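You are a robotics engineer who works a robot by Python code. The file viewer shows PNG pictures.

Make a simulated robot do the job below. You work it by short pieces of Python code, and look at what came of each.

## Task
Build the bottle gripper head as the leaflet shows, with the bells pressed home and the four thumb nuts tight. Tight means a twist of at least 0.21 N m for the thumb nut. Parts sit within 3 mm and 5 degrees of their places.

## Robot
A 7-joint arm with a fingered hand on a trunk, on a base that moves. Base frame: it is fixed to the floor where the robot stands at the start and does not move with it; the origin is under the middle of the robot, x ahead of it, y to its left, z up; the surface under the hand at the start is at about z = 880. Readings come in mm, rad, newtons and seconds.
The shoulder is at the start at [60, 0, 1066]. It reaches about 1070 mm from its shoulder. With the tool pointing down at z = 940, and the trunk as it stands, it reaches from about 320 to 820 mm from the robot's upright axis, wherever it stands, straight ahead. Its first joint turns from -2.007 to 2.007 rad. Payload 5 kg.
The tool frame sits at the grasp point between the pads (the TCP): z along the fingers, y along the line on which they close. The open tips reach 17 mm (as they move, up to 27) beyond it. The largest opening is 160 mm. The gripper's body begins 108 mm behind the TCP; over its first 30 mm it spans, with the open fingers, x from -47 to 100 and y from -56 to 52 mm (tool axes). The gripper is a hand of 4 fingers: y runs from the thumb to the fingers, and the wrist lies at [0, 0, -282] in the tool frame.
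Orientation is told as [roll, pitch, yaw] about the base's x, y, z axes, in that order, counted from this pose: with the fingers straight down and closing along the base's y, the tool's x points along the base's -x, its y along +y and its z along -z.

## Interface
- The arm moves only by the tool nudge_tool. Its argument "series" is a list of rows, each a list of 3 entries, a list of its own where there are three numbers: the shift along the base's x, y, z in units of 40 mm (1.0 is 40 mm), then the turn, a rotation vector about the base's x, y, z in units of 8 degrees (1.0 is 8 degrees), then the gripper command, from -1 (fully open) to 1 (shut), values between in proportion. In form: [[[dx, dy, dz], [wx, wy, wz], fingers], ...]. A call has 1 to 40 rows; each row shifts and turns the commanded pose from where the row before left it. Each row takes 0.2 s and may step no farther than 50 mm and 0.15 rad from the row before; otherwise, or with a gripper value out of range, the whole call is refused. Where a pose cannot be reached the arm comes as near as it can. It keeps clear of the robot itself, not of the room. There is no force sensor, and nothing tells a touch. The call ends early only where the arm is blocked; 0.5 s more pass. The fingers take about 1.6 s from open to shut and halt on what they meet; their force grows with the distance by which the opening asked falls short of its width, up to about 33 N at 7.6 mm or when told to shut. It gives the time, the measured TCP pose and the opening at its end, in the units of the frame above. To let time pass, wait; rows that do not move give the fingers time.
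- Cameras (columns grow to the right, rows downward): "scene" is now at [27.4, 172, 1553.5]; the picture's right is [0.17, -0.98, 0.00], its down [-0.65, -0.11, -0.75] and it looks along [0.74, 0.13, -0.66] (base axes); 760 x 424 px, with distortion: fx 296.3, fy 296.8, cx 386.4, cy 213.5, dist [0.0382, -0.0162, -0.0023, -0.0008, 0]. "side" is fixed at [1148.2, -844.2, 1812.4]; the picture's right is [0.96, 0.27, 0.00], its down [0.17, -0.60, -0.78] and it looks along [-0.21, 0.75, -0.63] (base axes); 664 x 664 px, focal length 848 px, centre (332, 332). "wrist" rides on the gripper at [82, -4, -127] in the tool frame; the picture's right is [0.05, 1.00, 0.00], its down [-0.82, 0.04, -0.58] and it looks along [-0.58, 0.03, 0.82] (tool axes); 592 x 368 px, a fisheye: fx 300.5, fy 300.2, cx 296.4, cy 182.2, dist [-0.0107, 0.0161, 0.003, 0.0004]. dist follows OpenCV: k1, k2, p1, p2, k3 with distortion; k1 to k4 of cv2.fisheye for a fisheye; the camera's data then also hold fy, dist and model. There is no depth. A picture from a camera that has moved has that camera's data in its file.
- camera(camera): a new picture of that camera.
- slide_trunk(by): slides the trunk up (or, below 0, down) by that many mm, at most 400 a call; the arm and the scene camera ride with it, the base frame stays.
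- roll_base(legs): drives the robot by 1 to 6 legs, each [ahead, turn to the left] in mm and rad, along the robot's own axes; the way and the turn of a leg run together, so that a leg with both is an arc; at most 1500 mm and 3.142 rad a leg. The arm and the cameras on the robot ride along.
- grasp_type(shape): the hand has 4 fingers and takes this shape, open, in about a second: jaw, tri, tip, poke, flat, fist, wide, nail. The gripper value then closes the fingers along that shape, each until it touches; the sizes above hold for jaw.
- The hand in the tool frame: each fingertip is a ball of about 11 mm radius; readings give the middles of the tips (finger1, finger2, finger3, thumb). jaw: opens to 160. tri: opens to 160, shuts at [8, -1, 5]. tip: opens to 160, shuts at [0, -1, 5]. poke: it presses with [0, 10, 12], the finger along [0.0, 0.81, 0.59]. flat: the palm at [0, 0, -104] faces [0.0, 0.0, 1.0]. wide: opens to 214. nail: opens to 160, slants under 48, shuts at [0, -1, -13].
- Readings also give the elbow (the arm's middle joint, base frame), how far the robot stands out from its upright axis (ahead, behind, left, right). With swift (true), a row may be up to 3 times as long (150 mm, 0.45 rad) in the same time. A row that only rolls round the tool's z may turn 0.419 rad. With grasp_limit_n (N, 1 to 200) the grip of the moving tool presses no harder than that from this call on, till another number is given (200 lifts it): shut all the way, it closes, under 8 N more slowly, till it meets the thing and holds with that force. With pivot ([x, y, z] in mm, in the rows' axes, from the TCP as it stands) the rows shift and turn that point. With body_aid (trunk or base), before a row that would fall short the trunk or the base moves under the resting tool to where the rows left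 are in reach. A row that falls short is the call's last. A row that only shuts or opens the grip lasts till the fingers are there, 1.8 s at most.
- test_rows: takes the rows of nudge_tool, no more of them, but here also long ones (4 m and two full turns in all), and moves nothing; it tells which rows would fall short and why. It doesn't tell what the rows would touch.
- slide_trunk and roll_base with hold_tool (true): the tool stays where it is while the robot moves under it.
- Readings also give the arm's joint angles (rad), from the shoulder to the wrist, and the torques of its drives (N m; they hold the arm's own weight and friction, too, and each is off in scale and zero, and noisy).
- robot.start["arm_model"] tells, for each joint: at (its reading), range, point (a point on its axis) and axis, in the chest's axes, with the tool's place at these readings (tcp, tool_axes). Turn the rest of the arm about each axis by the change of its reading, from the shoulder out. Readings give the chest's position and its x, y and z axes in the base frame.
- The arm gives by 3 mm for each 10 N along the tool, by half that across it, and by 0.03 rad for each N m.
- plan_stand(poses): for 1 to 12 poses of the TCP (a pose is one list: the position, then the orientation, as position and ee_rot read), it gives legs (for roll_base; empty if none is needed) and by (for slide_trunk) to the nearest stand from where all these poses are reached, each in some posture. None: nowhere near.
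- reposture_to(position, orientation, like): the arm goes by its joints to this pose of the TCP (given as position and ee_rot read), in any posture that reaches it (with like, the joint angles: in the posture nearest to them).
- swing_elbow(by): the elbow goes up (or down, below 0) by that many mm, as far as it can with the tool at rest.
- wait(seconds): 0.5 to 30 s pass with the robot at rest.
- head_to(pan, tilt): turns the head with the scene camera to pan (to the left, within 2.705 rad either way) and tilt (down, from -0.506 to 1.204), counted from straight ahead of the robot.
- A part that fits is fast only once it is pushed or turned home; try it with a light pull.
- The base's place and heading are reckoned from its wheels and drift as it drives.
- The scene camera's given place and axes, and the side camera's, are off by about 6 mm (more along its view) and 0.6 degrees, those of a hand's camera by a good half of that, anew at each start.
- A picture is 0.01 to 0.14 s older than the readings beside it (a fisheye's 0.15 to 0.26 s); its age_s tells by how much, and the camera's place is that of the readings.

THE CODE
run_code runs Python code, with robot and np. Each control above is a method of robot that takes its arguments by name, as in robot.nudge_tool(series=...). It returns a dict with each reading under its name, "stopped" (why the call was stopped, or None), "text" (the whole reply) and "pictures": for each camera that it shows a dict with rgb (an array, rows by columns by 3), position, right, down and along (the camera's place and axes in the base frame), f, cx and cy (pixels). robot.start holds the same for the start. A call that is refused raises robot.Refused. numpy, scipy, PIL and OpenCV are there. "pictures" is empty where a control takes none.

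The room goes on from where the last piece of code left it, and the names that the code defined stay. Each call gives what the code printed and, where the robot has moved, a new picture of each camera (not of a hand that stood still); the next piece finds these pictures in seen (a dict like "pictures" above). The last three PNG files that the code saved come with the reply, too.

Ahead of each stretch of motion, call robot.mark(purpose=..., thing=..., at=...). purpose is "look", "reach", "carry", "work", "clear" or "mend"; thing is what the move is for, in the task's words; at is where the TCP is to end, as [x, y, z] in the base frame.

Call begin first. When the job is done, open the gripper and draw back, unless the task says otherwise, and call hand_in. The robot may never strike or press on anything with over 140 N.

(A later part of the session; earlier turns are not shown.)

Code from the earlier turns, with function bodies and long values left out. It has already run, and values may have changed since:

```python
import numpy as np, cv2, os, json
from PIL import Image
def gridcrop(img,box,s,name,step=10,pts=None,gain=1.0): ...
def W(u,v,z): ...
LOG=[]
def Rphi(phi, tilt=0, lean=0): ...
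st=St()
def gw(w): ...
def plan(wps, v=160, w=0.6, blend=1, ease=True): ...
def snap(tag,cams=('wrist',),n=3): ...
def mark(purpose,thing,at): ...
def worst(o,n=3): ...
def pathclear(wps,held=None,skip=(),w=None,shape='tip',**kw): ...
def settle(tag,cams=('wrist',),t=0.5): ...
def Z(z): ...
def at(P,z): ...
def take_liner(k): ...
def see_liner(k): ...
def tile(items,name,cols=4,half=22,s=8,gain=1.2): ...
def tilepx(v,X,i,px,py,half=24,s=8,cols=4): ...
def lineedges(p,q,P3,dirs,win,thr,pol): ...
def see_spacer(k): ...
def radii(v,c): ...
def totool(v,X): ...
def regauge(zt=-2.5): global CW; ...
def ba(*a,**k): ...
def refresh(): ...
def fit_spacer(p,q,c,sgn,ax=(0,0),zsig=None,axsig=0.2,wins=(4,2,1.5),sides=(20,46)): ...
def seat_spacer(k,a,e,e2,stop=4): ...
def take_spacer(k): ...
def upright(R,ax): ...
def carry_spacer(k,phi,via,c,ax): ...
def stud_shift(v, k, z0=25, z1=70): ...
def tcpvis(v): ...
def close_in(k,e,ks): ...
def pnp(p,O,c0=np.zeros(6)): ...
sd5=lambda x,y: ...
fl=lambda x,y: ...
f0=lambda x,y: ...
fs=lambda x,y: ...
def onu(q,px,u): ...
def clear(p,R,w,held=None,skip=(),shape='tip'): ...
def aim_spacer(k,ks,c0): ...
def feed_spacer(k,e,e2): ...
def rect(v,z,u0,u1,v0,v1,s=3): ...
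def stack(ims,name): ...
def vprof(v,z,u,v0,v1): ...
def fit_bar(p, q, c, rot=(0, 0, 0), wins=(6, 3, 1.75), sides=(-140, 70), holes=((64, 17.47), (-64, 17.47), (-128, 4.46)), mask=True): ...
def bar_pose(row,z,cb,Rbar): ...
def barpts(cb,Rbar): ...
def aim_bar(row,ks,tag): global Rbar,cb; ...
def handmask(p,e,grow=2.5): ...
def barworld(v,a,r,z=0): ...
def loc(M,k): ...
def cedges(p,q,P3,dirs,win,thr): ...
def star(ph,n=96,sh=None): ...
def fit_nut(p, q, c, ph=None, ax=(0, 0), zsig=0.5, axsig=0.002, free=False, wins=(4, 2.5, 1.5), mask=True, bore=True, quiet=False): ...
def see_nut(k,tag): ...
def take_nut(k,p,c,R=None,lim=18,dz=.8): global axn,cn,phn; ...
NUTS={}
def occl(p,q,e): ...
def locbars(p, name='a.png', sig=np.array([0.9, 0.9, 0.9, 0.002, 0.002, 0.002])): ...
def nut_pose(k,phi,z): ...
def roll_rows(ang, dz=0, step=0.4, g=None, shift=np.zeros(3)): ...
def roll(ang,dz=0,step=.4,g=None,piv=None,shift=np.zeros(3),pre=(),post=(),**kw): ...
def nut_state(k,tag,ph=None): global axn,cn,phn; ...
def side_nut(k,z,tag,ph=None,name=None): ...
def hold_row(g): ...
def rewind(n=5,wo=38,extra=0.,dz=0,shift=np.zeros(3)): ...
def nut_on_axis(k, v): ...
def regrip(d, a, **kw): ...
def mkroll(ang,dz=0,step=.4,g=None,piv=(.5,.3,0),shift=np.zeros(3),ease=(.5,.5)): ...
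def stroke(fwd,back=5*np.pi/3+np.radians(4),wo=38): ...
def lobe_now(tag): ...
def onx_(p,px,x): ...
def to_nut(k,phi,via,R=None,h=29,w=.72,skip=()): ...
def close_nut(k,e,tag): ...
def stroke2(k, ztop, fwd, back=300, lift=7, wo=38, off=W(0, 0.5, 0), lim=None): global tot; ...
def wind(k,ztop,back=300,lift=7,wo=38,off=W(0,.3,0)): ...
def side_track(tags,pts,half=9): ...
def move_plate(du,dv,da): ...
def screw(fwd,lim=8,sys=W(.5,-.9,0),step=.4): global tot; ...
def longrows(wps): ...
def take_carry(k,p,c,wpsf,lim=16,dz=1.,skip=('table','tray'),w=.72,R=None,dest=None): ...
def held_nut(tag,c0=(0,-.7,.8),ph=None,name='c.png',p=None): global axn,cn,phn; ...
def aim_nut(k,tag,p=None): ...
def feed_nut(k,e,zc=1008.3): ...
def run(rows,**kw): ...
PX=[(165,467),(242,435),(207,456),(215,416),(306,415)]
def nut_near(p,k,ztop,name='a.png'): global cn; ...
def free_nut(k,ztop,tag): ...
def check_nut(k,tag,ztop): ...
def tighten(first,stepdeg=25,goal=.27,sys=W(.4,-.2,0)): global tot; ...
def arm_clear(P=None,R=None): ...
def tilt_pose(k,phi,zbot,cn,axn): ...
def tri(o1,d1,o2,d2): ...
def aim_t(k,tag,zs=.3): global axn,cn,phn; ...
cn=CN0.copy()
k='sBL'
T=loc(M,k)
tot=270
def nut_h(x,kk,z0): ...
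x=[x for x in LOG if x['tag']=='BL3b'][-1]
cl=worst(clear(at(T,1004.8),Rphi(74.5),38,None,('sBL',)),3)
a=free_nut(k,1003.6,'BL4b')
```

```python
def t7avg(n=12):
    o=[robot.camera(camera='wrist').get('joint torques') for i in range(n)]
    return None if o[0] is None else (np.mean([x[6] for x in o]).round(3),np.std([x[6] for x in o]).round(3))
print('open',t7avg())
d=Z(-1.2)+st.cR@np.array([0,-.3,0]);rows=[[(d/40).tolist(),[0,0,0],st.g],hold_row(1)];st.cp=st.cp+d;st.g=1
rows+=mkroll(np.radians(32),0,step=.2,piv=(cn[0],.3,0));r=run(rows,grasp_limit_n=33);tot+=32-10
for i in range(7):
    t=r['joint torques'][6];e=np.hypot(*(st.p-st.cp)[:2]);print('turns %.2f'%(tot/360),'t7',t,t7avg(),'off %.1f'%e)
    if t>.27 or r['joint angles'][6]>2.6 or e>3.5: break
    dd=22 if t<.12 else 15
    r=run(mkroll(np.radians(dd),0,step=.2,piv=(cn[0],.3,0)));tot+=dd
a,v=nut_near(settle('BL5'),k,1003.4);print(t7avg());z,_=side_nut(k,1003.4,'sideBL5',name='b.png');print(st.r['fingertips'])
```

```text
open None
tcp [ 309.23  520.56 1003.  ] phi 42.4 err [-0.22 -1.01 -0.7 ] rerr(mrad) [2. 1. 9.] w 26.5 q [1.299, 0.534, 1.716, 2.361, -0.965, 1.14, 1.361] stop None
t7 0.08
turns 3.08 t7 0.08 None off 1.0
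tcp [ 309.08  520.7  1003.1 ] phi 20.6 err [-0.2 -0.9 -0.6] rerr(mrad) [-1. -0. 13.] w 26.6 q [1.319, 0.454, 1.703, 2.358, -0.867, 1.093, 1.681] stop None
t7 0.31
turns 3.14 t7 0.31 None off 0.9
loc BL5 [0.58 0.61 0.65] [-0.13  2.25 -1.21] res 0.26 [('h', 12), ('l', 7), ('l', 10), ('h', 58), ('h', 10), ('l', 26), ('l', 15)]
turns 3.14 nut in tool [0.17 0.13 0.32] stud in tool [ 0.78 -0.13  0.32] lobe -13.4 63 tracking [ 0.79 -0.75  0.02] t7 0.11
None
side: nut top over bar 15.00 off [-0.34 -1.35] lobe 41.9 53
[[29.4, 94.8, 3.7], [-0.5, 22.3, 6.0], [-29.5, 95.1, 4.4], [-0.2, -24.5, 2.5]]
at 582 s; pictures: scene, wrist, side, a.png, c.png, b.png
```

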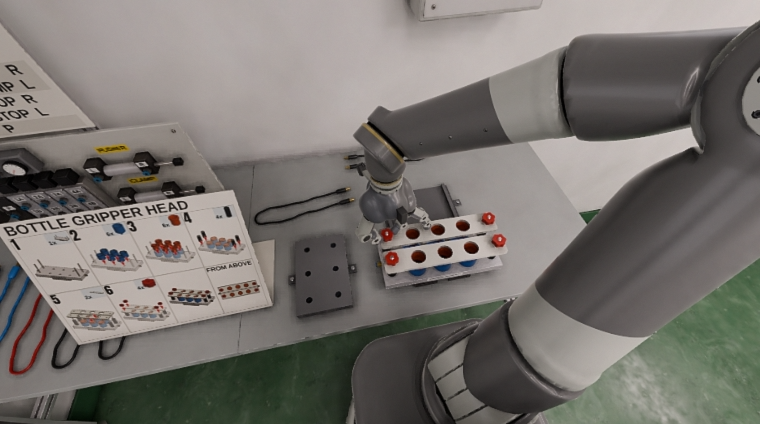

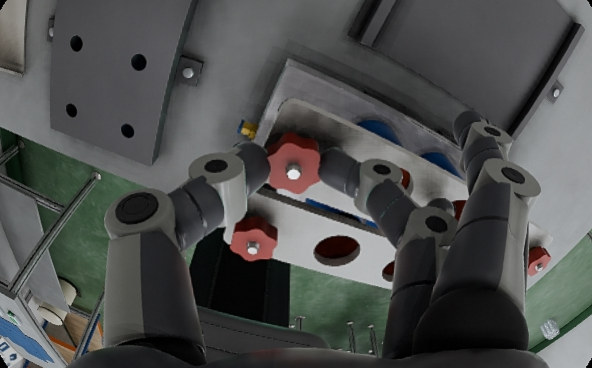

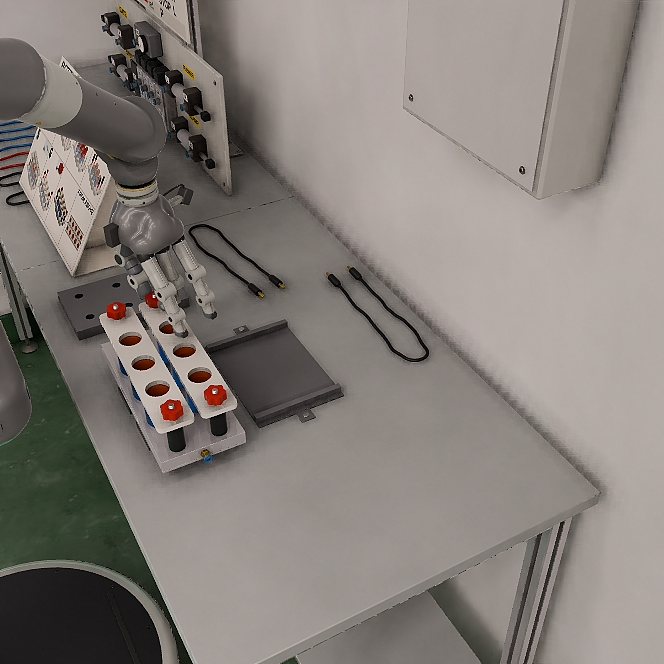

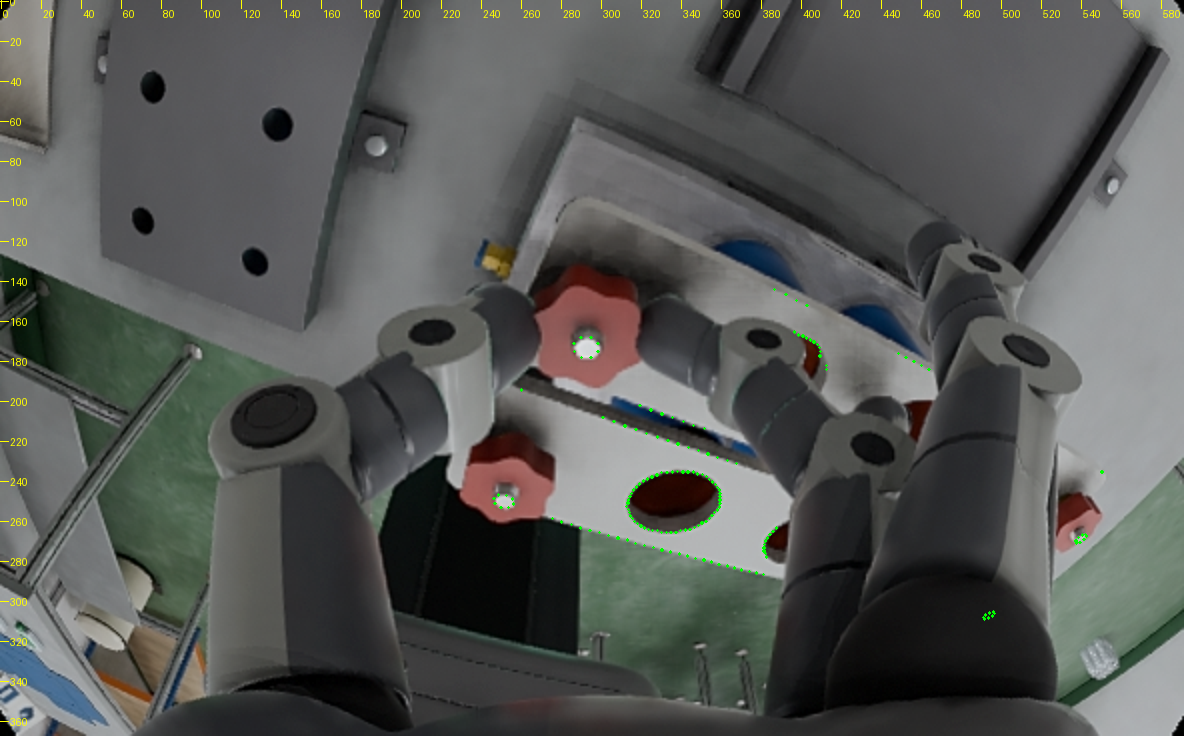

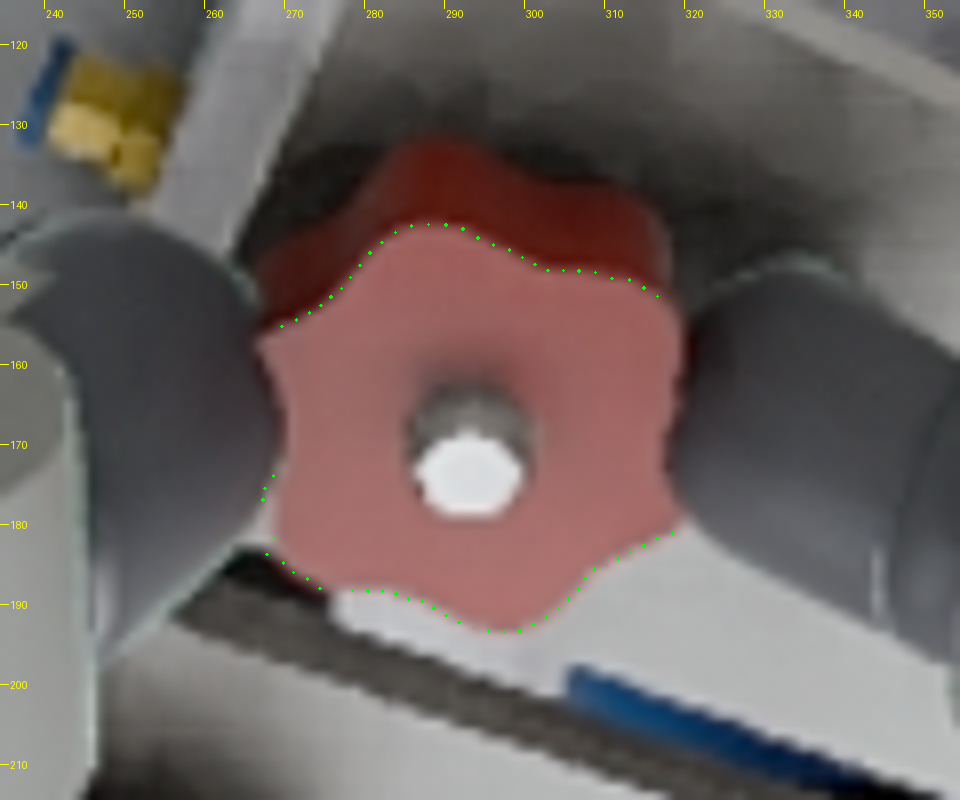

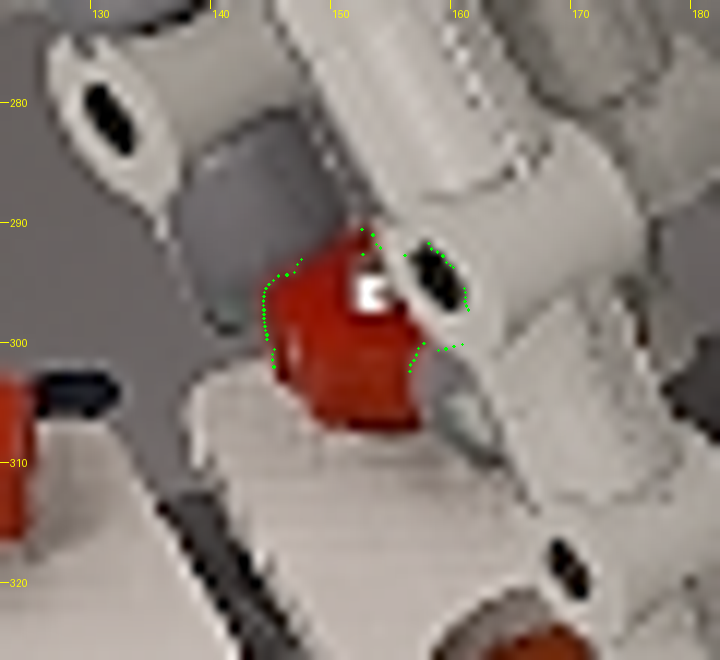

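```python
for i in range(3):
    r=run(mkroll(np.radians(15),0,step=.2,piv=(cn[0],.3,0)));tot+=15;t0=r['joint torques'][6]
    a=lobe_now('BL6%d'%i);t1=st.r['joint torques'][6]
    if a<-16.8 or (t0+t1)/2>.3 or a>0: break
print(st.r['fingertips'])
```

```text
tcp [ 309.02  520.48 1003.2 ] phi 5.8 err [-0.2  -1.18 -0.5 ] rerr(mrad) [ 6. -2. 16.] w 26.6 q [1.351, 0.389, 1.707, 2.361, -0.787, 1.045, 1.888] stop None
t7 0.19
lobe in hand -15.5 centre [0.3  0.18] t7 0.27 w 26.6 j7 1.888
tcp [ 309.02  520.48 1003.3 ] phi -9.1 err [-0.16 -1.26 -0.4 ] rerr(mrad) [ 2.  4. 17.] w 26.6 q [1.372, 0.337, 1.705, 2.36, -0.712, 1.023, 2.086] stop None
t7 0.39
lobe in hand -19.0 centre [0.39 0.3 ] t7 0.37 w 26.6 j7 2.086
[[29.4, 94.8, 3.7], [-0.5, 22.3, 6.0], [-29.5, 95.1, 4.4], [-0.2, -24.5, 2.5]]
at 585 s; pictures: scene, wrist, side, c.png
```

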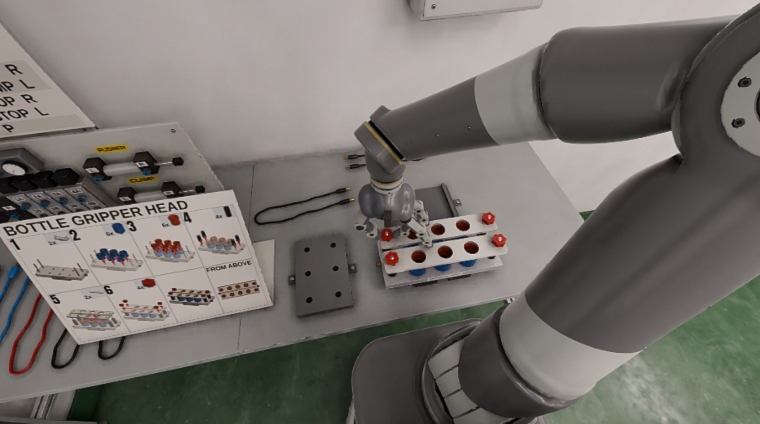

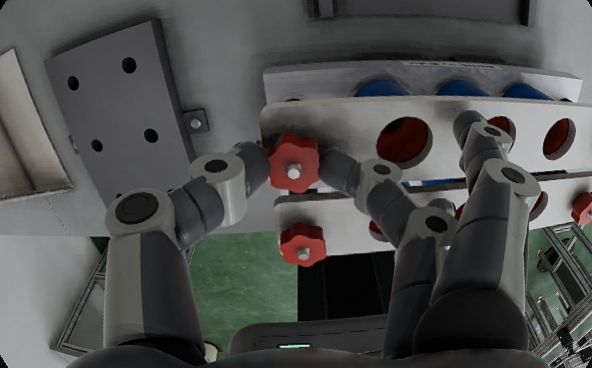

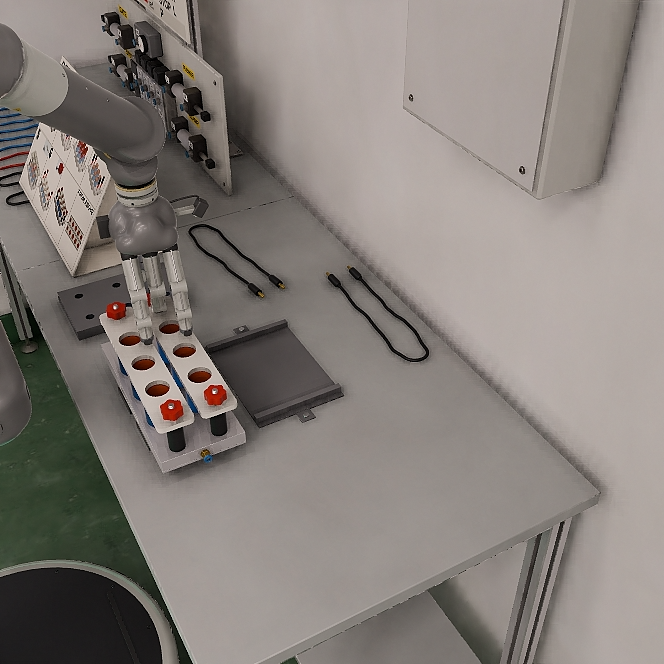

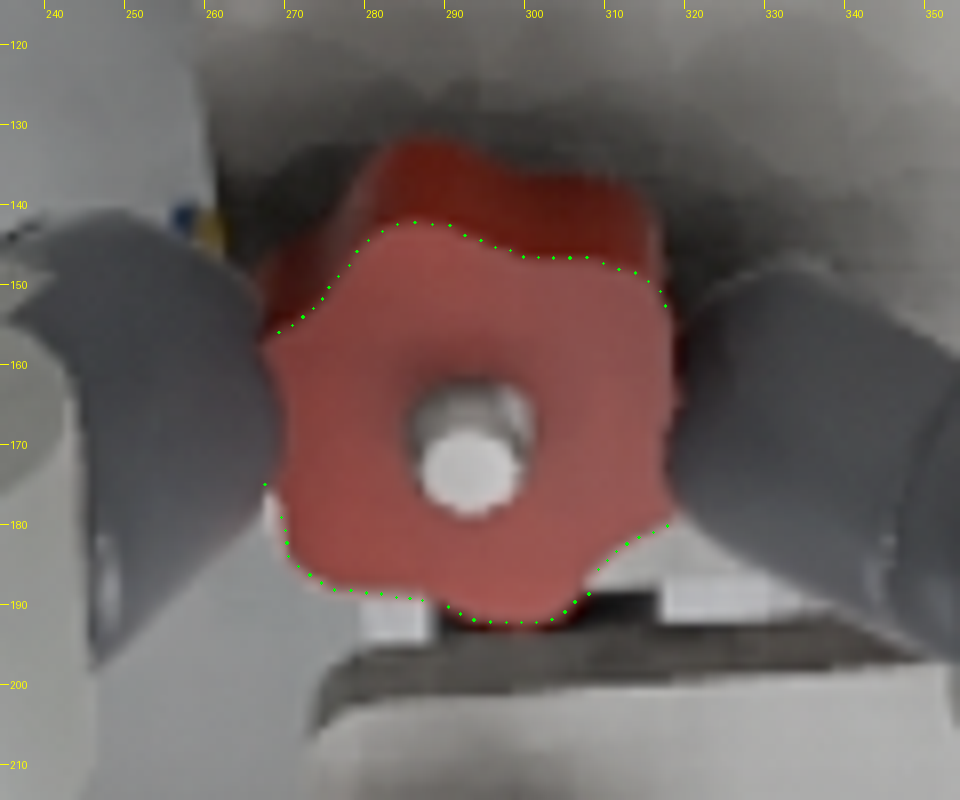

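```python
Pend=at(st.cp+W(-10,-15,0),1135)
mark('clear','thumb nut',Pend)
keep=(st.cp.copy(),st.cR.copy(),st.g);st.g=gw(40)
wps=[(st.cp+Z(10),None,None,40),(st.cp+Z(42),None,None,110),(Pend,None,-1.,130)]
print(worst(pathclear(wps,skip=('sBL',)),5))
rows,P,R,g=plan(wps);rows=[hold_row(gw(40))]+rows;t=robot.test_rows(series=rows)['text'];print(t[:60]);assert t.startswith('every row')
st.cp,st.cR,st.g=P,R,g;r=run(rows);NUTS['sBL']=1004.0
p=settle('final');gridcrop(p['rgb'],(0,0,592,368),2,'a.png',0,None,1.2)
for kk in('sFL','sBL','sFR','sBR'): print(kk,end=' ');side_nut(kk,1003.3,'sideFinal')
side_track(['sidePreTightBL','sideFinal'],PX)
sd=snap('sideFinal2',('side',),n=10);gridcrop(sd['rgb'],(80,275,270,485),5,'b.png',0,None,1.2)
sc=snap('sceneFinal',('scene',),n=10);gridcrop(sc['rgb'],(360,195,525,305),7,'c.png',0,None,1.2)
```

```text
[('barB', 2.8), ('barF', 4.5), ('bellB1', 13.0), ('bellF1', 13.8), ('bellB2', 14.3)]
every row is in reach
fingertips at the last pose, as now be
tcp [ 298.77  504.57 1134.7 ] phi -9.6 err [-0.41 -2.17 -0.3 ] rerr(mrad) [3. 5. 9.] w 158.8 q [1.628, 0.513, 2.175, 2.189, -0.88, 1.527, 2.03] stop None
t7 -0.06
sFL side: nut top over bar 17.73 off [0.14 0.68] lobe 36.4 79
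sBL side: nut top over bar 17.29 off [0.21 0.8 ] lobe 40.0 79
sFR side: nut top over bar 16.95 off [-0.04 -0.17] lobe 51.9 85
sBR side: nut top over bar 16.76 off [0.04 0.12] lobe 0.8 70
sideFinal [-0.04 -0.04] [-0.02  0.02] [-0.07 -0.  ] [ 0.05 -0.05] [-0.03 -0.01]
at 589 s; pictures: scene, wrist, side, a.png, b.png, c.png
```

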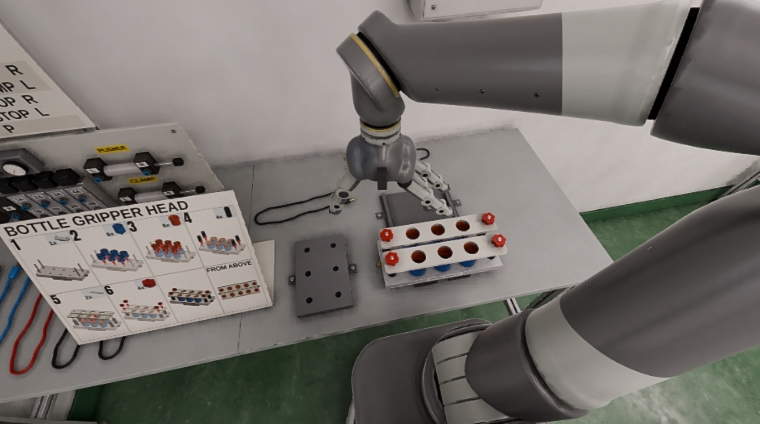

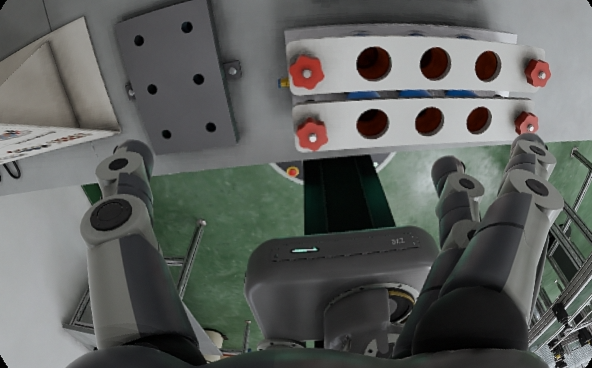

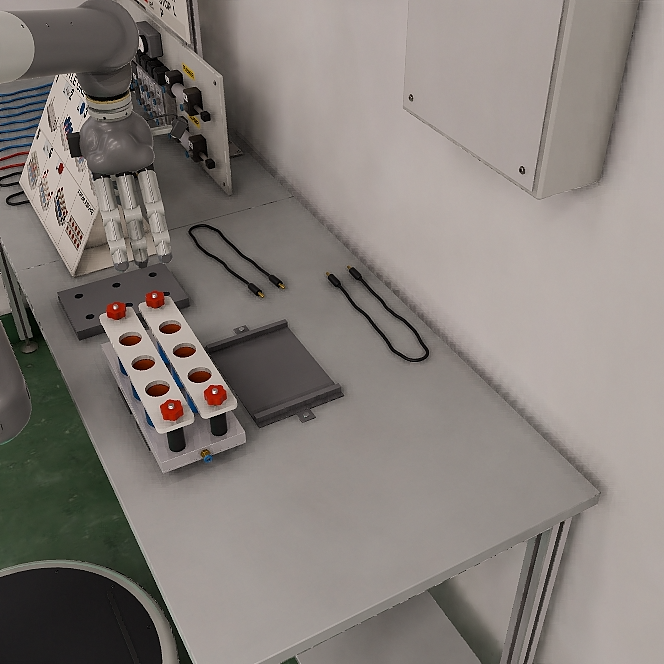

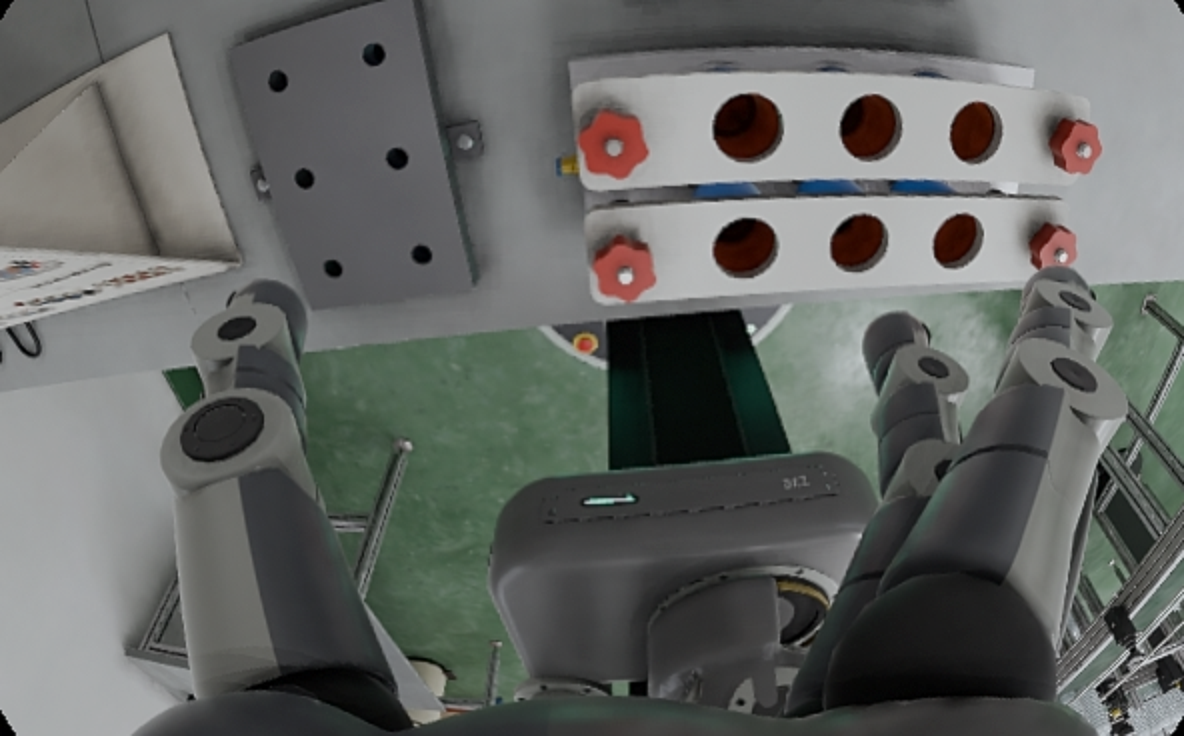

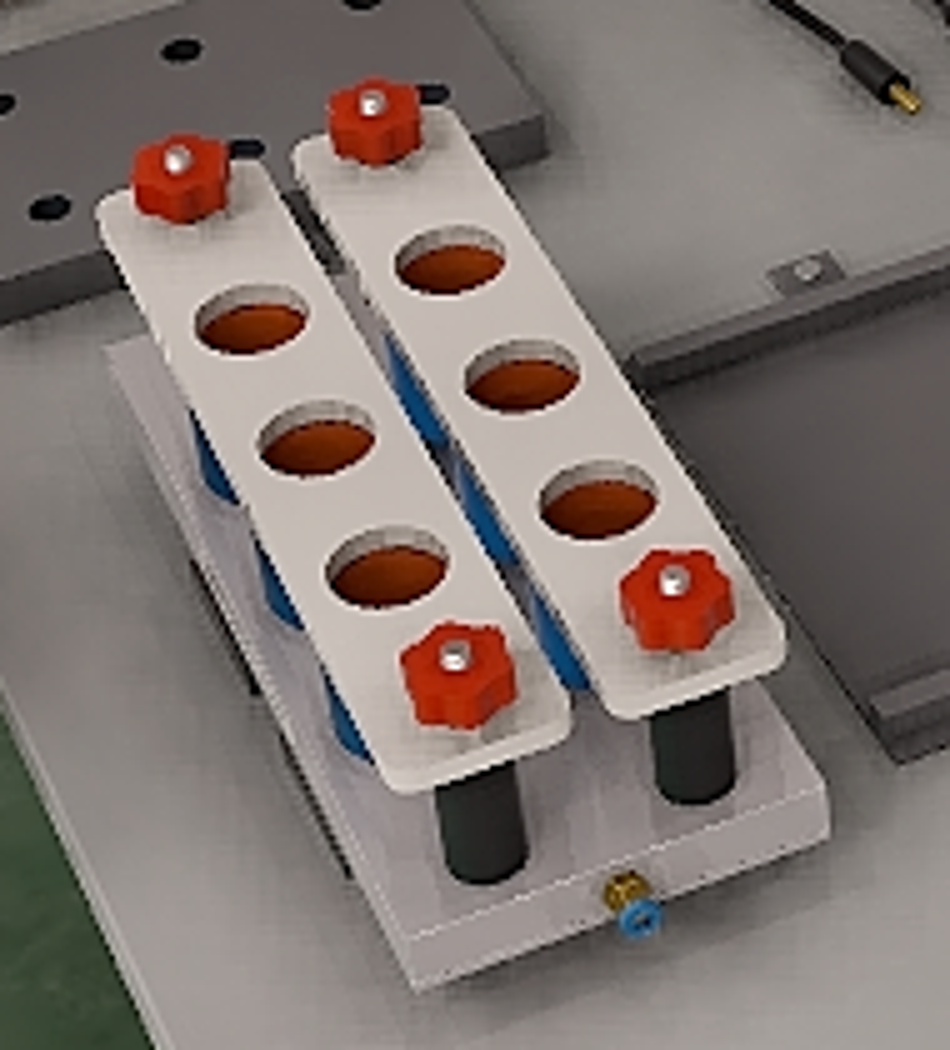

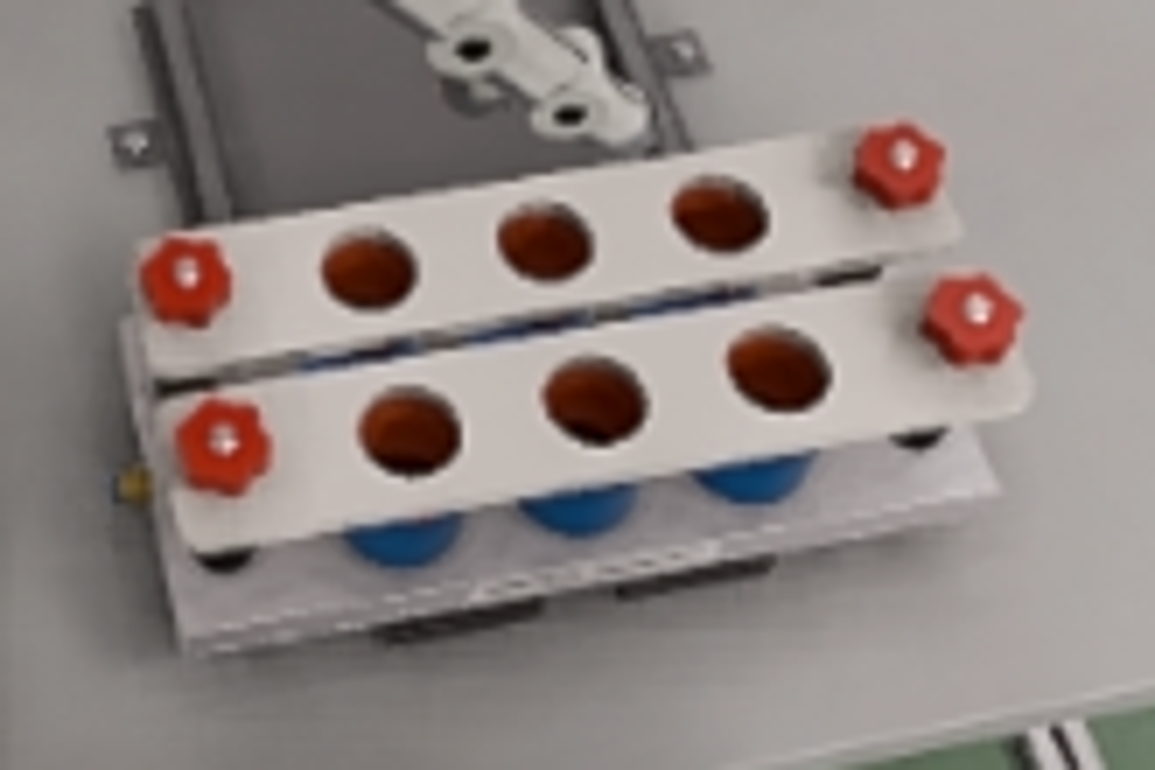

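```python
gridcrop(sc['rgb'],(0,180,290,350),5,'a.png',0,None,1.0)
s0=robot.start['pictures']['side']['rgb'];Image.fromarray(np.hstack([s0,sd['rgb']])).save('b.png')
```

```text
at 589 s; pictures: a.png, b.png
```

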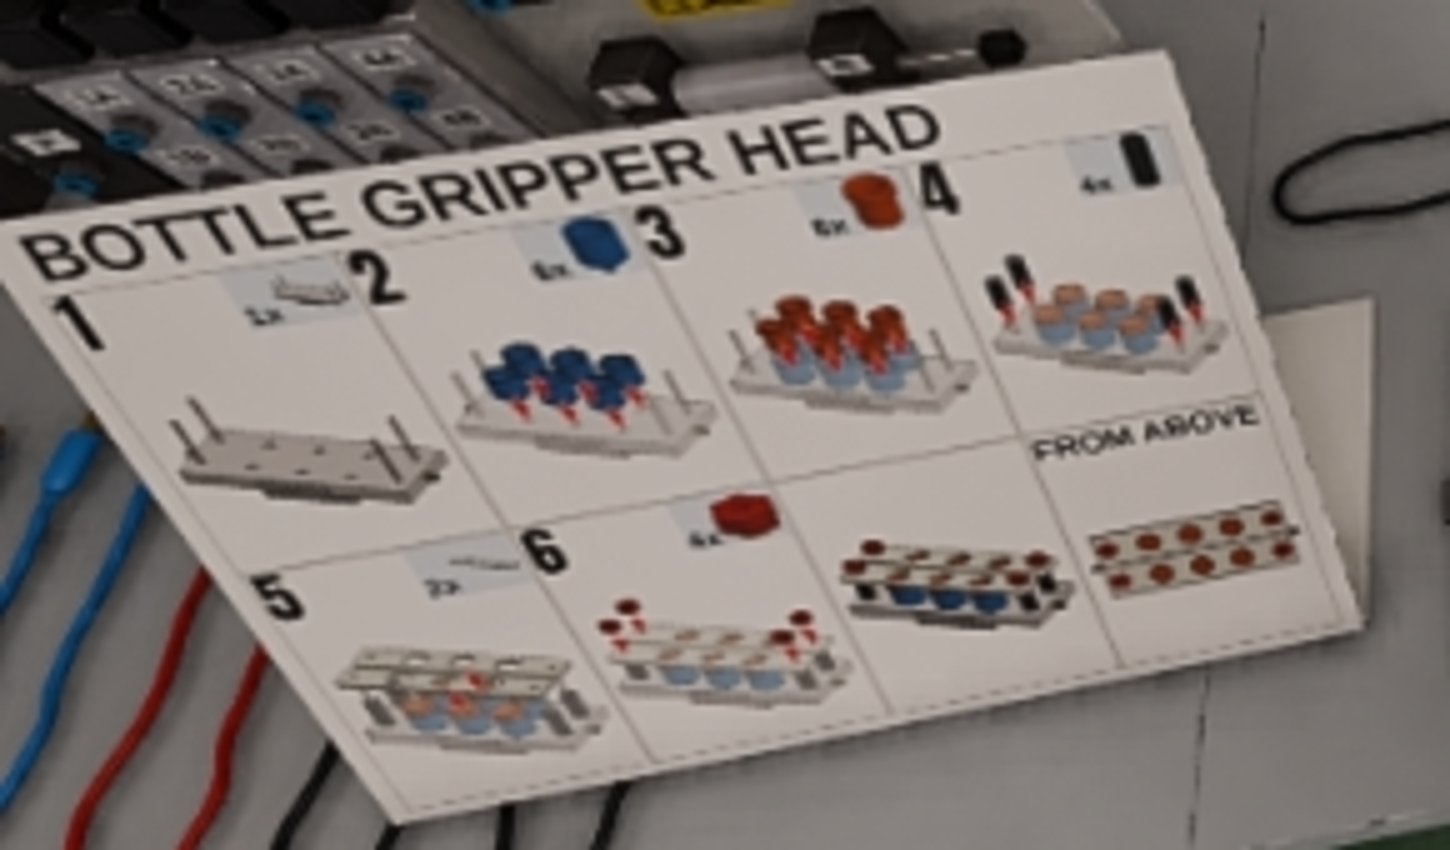

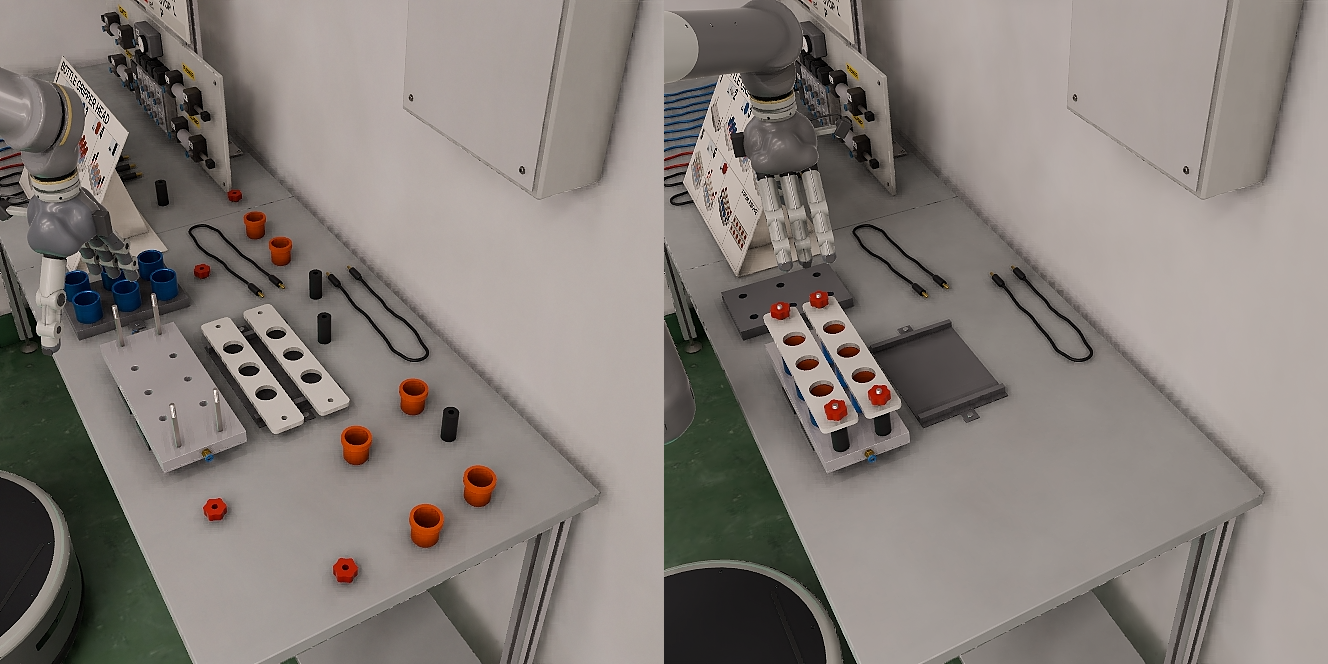

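Request:
hand_in()

```text
Handed in.
```

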